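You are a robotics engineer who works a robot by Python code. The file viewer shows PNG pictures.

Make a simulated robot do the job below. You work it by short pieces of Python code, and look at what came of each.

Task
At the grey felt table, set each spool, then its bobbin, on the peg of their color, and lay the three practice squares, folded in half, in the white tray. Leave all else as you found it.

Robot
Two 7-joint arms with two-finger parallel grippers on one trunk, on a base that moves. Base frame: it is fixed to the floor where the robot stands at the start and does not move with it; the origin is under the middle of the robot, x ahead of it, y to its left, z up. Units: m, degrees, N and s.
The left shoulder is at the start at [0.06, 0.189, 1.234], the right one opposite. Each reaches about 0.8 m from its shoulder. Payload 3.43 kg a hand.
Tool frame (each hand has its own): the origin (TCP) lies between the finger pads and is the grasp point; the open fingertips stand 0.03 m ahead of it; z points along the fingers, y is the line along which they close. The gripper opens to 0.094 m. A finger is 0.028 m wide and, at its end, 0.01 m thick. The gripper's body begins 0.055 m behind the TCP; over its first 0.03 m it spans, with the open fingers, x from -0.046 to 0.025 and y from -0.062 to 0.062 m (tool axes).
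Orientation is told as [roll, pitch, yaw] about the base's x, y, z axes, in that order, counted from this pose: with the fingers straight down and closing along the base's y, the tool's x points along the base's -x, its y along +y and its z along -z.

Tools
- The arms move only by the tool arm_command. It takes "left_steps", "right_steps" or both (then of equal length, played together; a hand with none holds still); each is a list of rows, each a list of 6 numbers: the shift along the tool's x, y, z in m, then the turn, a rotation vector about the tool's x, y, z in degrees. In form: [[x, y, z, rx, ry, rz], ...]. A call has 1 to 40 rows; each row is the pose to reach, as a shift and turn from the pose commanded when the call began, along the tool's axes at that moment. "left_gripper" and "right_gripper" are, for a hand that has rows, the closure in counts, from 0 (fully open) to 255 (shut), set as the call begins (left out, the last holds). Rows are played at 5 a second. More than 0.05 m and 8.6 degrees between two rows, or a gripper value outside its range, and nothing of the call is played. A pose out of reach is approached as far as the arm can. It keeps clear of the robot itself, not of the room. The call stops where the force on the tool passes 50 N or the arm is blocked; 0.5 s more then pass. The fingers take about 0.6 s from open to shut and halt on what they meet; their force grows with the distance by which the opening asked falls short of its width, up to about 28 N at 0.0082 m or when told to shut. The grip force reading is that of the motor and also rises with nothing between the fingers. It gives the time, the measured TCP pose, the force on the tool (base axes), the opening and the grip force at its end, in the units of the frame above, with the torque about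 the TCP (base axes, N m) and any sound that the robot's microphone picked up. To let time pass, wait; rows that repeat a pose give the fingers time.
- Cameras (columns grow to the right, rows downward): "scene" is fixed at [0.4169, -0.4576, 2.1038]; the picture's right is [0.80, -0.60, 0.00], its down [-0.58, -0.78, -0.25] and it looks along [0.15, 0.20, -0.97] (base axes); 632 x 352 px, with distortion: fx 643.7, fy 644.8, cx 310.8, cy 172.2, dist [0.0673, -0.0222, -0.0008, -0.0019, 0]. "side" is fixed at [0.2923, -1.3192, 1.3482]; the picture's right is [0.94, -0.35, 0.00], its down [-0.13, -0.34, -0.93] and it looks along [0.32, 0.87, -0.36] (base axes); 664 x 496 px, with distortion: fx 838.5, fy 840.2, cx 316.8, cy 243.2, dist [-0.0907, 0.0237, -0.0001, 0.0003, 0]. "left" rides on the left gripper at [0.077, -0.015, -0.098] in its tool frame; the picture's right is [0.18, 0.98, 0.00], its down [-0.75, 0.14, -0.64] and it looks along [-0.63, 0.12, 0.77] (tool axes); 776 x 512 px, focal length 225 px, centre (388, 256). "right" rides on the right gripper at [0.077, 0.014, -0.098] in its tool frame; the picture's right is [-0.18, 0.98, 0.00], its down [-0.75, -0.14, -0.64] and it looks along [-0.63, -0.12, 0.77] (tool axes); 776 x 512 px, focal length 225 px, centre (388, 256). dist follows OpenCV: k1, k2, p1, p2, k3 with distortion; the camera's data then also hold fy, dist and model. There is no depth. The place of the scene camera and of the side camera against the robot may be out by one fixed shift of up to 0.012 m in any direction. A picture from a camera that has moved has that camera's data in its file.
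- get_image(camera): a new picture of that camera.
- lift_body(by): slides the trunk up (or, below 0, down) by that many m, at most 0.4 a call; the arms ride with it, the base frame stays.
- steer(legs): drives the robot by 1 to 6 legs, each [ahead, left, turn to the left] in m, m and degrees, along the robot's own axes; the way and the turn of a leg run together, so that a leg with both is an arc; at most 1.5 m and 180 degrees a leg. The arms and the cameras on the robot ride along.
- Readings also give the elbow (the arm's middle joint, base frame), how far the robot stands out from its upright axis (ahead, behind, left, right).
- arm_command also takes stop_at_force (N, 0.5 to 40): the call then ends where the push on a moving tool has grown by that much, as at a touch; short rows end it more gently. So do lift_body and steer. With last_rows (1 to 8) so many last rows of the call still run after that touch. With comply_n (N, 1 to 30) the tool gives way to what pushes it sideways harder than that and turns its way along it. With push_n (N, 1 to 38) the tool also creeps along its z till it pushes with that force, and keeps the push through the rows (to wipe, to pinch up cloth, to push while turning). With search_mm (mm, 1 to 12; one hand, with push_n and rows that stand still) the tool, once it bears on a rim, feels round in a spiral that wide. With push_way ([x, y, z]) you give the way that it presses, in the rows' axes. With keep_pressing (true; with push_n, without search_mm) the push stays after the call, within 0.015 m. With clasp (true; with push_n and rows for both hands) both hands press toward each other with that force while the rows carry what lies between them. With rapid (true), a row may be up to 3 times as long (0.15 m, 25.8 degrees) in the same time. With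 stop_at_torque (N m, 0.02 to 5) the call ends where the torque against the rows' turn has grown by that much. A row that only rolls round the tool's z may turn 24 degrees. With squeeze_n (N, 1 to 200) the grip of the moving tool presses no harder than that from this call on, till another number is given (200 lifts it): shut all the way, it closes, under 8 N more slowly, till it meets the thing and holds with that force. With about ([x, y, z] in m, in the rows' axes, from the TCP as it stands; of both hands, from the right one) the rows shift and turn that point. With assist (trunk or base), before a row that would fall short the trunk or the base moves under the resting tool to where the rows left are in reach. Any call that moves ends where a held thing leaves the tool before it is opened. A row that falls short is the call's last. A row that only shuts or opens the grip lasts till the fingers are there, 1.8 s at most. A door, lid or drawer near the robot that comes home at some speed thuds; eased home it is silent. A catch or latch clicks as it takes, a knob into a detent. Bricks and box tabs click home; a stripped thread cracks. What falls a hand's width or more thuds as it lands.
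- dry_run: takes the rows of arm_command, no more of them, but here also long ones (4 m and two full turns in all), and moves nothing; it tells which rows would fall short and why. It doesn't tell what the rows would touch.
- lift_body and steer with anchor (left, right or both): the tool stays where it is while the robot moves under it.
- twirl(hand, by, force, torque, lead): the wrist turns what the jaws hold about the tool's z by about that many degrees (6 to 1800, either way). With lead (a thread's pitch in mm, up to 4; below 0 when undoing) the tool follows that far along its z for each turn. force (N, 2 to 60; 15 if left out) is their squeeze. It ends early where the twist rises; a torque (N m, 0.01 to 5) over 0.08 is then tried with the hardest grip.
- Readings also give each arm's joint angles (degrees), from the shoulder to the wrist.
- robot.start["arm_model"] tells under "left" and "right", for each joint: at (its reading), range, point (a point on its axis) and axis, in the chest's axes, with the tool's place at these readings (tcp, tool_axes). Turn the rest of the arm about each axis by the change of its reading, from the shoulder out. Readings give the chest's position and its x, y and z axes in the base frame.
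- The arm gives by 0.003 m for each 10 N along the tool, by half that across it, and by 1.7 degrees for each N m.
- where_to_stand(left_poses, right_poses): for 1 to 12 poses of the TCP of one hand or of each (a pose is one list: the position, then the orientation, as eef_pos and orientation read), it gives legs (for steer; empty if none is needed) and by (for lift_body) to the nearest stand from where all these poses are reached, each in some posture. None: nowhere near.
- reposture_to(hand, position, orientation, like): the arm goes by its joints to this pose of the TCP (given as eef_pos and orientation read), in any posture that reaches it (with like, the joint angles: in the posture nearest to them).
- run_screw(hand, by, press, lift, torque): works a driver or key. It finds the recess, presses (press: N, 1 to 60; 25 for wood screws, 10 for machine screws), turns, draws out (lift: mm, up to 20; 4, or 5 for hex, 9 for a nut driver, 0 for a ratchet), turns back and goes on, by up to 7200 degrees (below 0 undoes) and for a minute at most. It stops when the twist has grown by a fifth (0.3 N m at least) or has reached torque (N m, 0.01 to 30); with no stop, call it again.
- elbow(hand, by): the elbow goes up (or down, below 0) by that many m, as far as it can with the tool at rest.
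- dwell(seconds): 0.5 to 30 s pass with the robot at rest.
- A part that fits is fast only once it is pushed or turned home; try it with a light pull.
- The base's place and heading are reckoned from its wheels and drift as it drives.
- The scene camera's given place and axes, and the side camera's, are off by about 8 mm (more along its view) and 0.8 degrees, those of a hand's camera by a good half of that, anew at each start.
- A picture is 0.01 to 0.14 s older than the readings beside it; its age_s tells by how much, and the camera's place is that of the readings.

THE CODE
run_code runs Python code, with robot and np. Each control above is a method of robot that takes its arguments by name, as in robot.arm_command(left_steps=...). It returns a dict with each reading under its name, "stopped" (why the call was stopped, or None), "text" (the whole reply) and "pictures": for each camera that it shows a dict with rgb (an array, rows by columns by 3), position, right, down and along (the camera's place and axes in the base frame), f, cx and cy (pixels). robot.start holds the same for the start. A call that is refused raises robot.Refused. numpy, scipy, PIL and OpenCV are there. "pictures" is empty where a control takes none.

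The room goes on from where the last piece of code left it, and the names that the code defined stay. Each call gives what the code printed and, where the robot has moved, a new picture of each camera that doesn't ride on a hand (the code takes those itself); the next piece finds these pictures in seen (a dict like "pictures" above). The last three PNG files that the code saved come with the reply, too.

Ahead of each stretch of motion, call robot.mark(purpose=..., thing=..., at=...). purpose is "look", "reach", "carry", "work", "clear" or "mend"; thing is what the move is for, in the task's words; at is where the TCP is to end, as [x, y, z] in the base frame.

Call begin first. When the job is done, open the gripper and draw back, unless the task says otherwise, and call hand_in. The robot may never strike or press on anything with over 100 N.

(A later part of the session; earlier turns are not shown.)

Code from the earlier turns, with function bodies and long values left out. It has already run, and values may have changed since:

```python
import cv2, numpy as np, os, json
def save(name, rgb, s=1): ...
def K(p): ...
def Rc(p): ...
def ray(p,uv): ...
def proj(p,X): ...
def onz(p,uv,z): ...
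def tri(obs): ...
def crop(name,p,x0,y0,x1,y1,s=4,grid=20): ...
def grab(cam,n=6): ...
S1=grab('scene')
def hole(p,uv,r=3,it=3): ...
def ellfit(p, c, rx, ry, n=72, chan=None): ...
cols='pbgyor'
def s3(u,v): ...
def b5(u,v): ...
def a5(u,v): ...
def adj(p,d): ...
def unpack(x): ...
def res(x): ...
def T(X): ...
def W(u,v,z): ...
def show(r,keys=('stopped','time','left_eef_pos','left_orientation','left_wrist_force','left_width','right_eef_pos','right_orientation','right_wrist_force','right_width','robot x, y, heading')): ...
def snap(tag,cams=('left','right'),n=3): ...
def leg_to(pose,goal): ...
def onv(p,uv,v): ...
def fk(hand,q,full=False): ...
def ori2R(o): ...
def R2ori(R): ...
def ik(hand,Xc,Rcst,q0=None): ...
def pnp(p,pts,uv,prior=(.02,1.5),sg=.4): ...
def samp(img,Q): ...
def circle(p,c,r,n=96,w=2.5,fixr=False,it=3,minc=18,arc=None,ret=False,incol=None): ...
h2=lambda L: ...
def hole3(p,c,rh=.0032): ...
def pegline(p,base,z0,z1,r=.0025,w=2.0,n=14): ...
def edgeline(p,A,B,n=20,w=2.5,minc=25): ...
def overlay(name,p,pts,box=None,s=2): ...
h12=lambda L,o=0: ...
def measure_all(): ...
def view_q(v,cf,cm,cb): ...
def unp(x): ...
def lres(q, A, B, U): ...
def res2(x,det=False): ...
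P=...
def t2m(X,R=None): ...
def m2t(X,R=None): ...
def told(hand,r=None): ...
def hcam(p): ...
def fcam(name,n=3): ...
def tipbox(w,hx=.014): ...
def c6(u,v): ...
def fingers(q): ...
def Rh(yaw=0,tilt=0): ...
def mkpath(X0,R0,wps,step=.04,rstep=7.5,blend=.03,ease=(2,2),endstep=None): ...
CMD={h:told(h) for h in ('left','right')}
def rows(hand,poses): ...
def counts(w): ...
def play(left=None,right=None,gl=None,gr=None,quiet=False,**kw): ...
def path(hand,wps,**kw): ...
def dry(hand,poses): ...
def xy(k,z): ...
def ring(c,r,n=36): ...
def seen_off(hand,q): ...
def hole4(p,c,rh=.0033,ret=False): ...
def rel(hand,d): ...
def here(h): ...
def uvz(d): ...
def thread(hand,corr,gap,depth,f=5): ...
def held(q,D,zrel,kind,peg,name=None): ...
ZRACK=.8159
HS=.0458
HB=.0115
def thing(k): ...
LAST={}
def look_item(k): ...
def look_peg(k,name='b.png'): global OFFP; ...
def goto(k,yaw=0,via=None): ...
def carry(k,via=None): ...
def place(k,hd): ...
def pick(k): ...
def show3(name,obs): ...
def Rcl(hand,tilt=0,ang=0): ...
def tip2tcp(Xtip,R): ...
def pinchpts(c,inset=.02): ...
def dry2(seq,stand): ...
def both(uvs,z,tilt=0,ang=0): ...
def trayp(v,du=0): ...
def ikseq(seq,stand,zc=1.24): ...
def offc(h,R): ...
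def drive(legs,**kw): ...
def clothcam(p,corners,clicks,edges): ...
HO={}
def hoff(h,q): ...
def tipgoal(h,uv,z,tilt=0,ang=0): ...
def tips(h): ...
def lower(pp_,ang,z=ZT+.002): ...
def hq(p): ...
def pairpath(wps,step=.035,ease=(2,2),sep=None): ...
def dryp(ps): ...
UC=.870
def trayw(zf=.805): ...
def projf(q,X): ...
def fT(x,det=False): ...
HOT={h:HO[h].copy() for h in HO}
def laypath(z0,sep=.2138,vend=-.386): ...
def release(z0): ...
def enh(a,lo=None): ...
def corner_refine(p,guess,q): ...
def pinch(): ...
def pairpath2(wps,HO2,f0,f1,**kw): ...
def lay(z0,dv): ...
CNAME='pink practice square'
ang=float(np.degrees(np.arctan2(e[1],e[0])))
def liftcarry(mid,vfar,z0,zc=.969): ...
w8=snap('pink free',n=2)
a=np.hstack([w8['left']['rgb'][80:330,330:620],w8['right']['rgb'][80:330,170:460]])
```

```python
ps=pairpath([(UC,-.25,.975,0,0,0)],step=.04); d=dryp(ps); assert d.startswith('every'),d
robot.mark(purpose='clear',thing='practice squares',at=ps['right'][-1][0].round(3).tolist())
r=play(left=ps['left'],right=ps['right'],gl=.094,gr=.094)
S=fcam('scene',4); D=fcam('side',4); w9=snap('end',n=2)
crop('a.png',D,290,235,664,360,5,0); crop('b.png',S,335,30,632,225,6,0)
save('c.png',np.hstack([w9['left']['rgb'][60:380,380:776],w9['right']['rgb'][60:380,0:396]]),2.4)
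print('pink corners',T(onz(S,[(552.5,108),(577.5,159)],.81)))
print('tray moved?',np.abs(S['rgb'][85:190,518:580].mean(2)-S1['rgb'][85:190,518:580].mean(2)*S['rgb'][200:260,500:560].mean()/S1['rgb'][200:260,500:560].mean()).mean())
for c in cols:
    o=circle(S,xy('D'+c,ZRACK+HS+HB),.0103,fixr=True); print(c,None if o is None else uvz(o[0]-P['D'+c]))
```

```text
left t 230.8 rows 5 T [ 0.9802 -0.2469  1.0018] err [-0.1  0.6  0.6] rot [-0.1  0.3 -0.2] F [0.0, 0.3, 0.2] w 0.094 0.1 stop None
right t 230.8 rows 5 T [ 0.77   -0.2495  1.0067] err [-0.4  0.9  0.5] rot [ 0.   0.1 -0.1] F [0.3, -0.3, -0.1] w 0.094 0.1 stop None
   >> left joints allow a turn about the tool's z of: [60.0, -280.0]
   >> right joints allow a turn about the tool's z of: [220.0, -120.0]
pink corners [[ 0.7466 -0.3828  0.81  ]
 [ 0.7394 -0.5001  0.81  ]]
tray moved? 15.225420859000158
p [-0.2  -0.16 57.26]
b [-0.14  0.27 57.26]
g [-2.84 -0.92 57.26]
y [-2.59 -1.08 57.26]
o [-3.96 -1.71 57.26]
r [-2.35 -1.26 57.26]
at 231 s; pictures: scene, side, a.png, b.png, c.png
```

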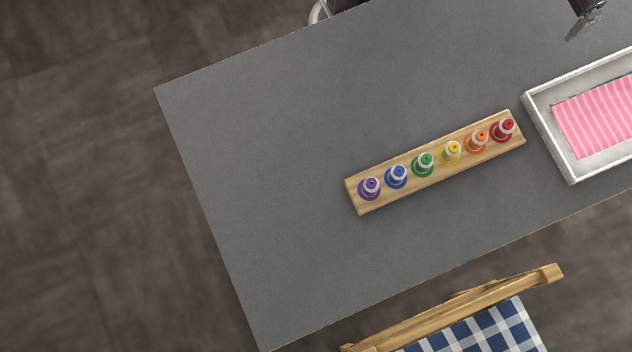

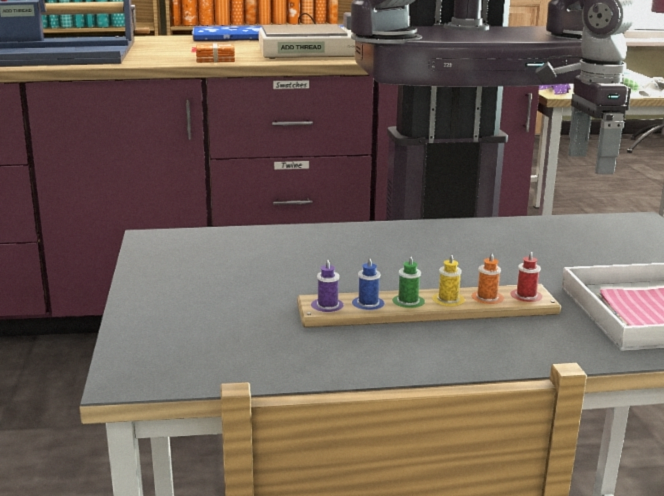

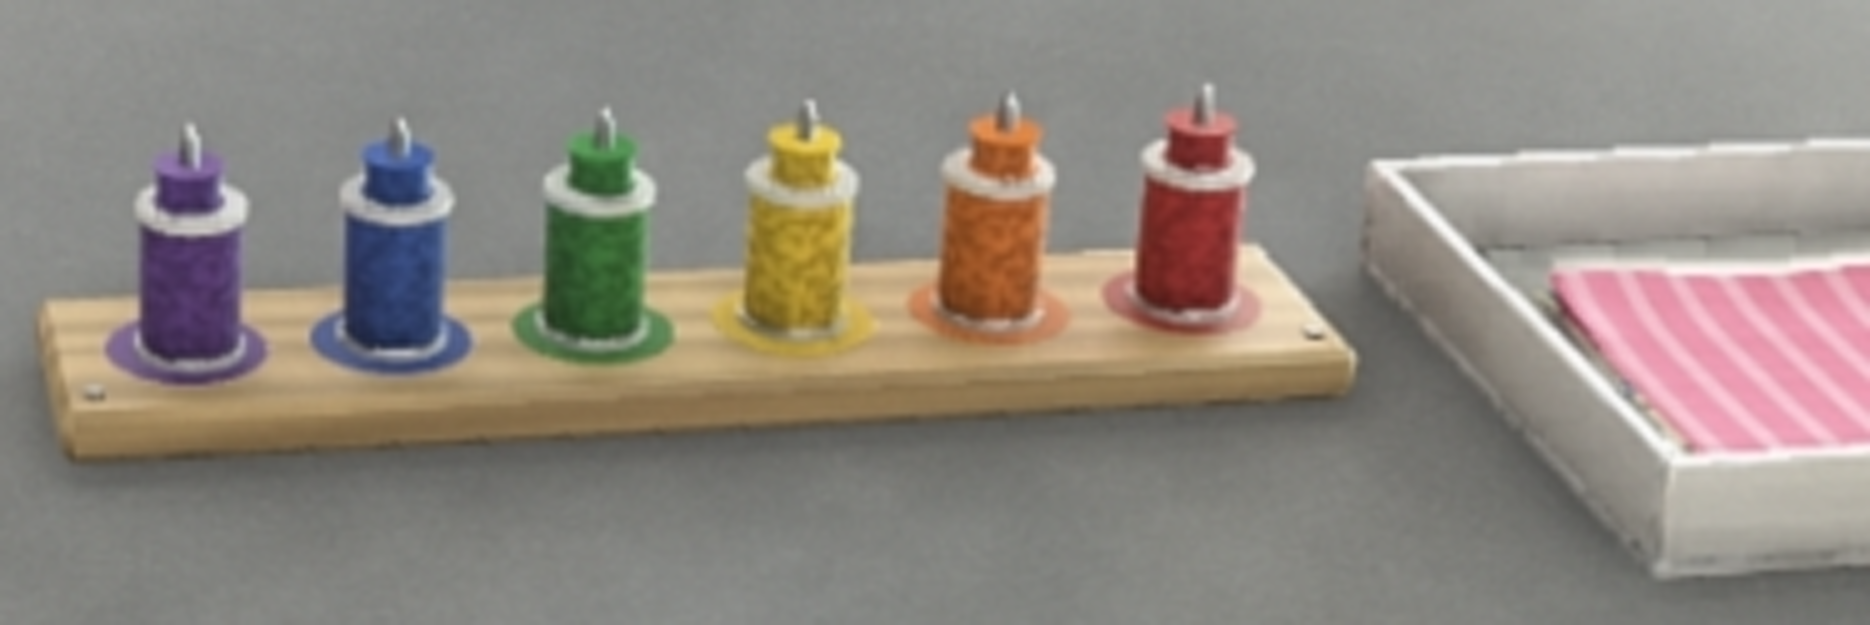

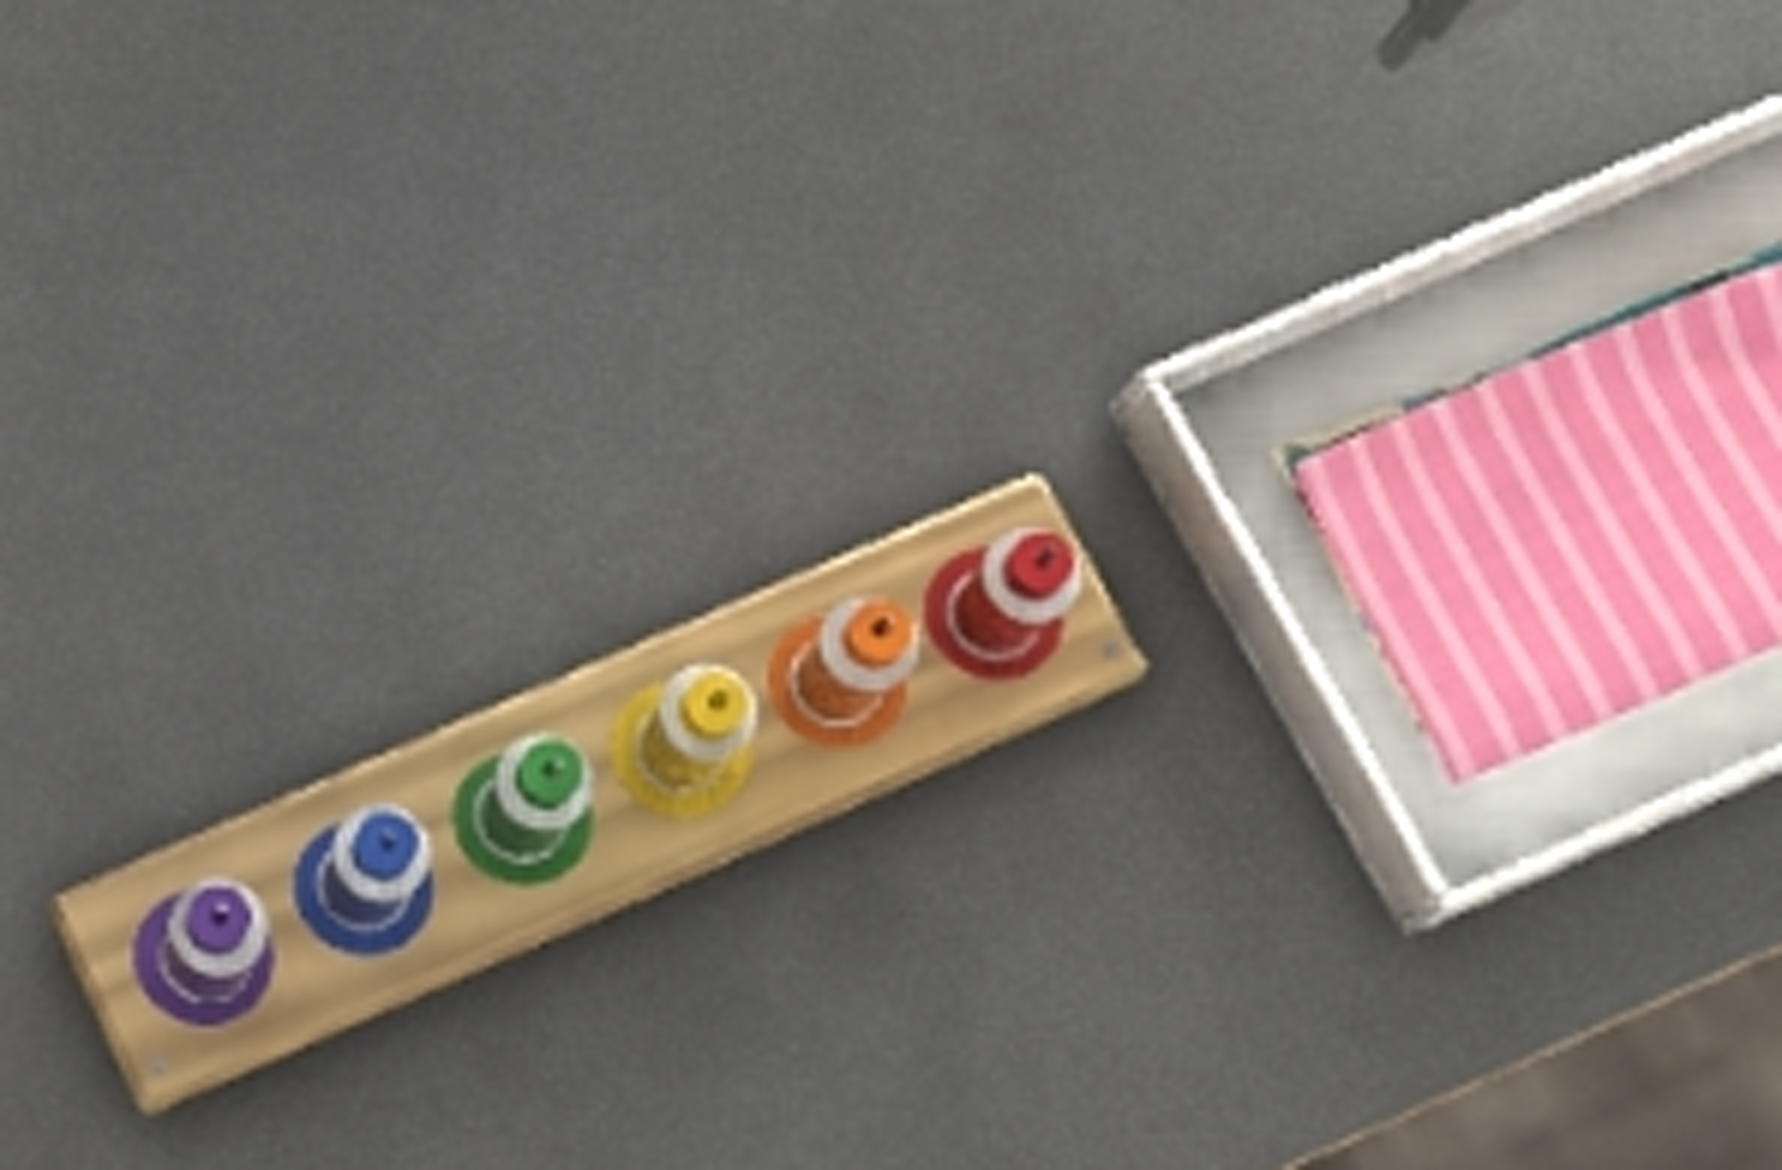

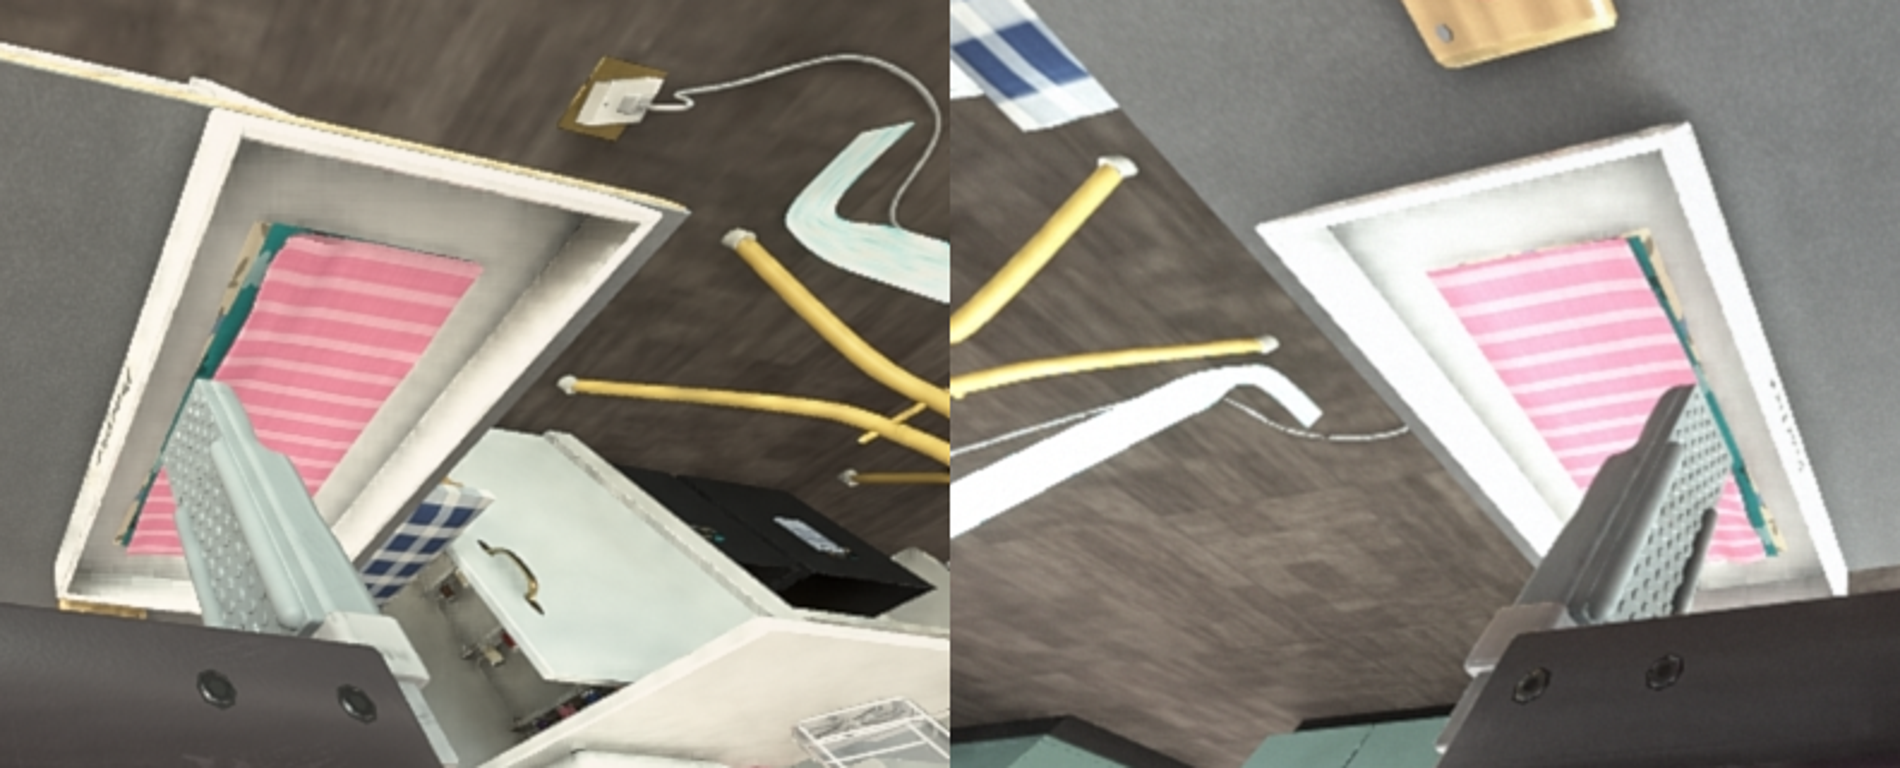

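Request:
hand_in()

```text
Handed in.
```

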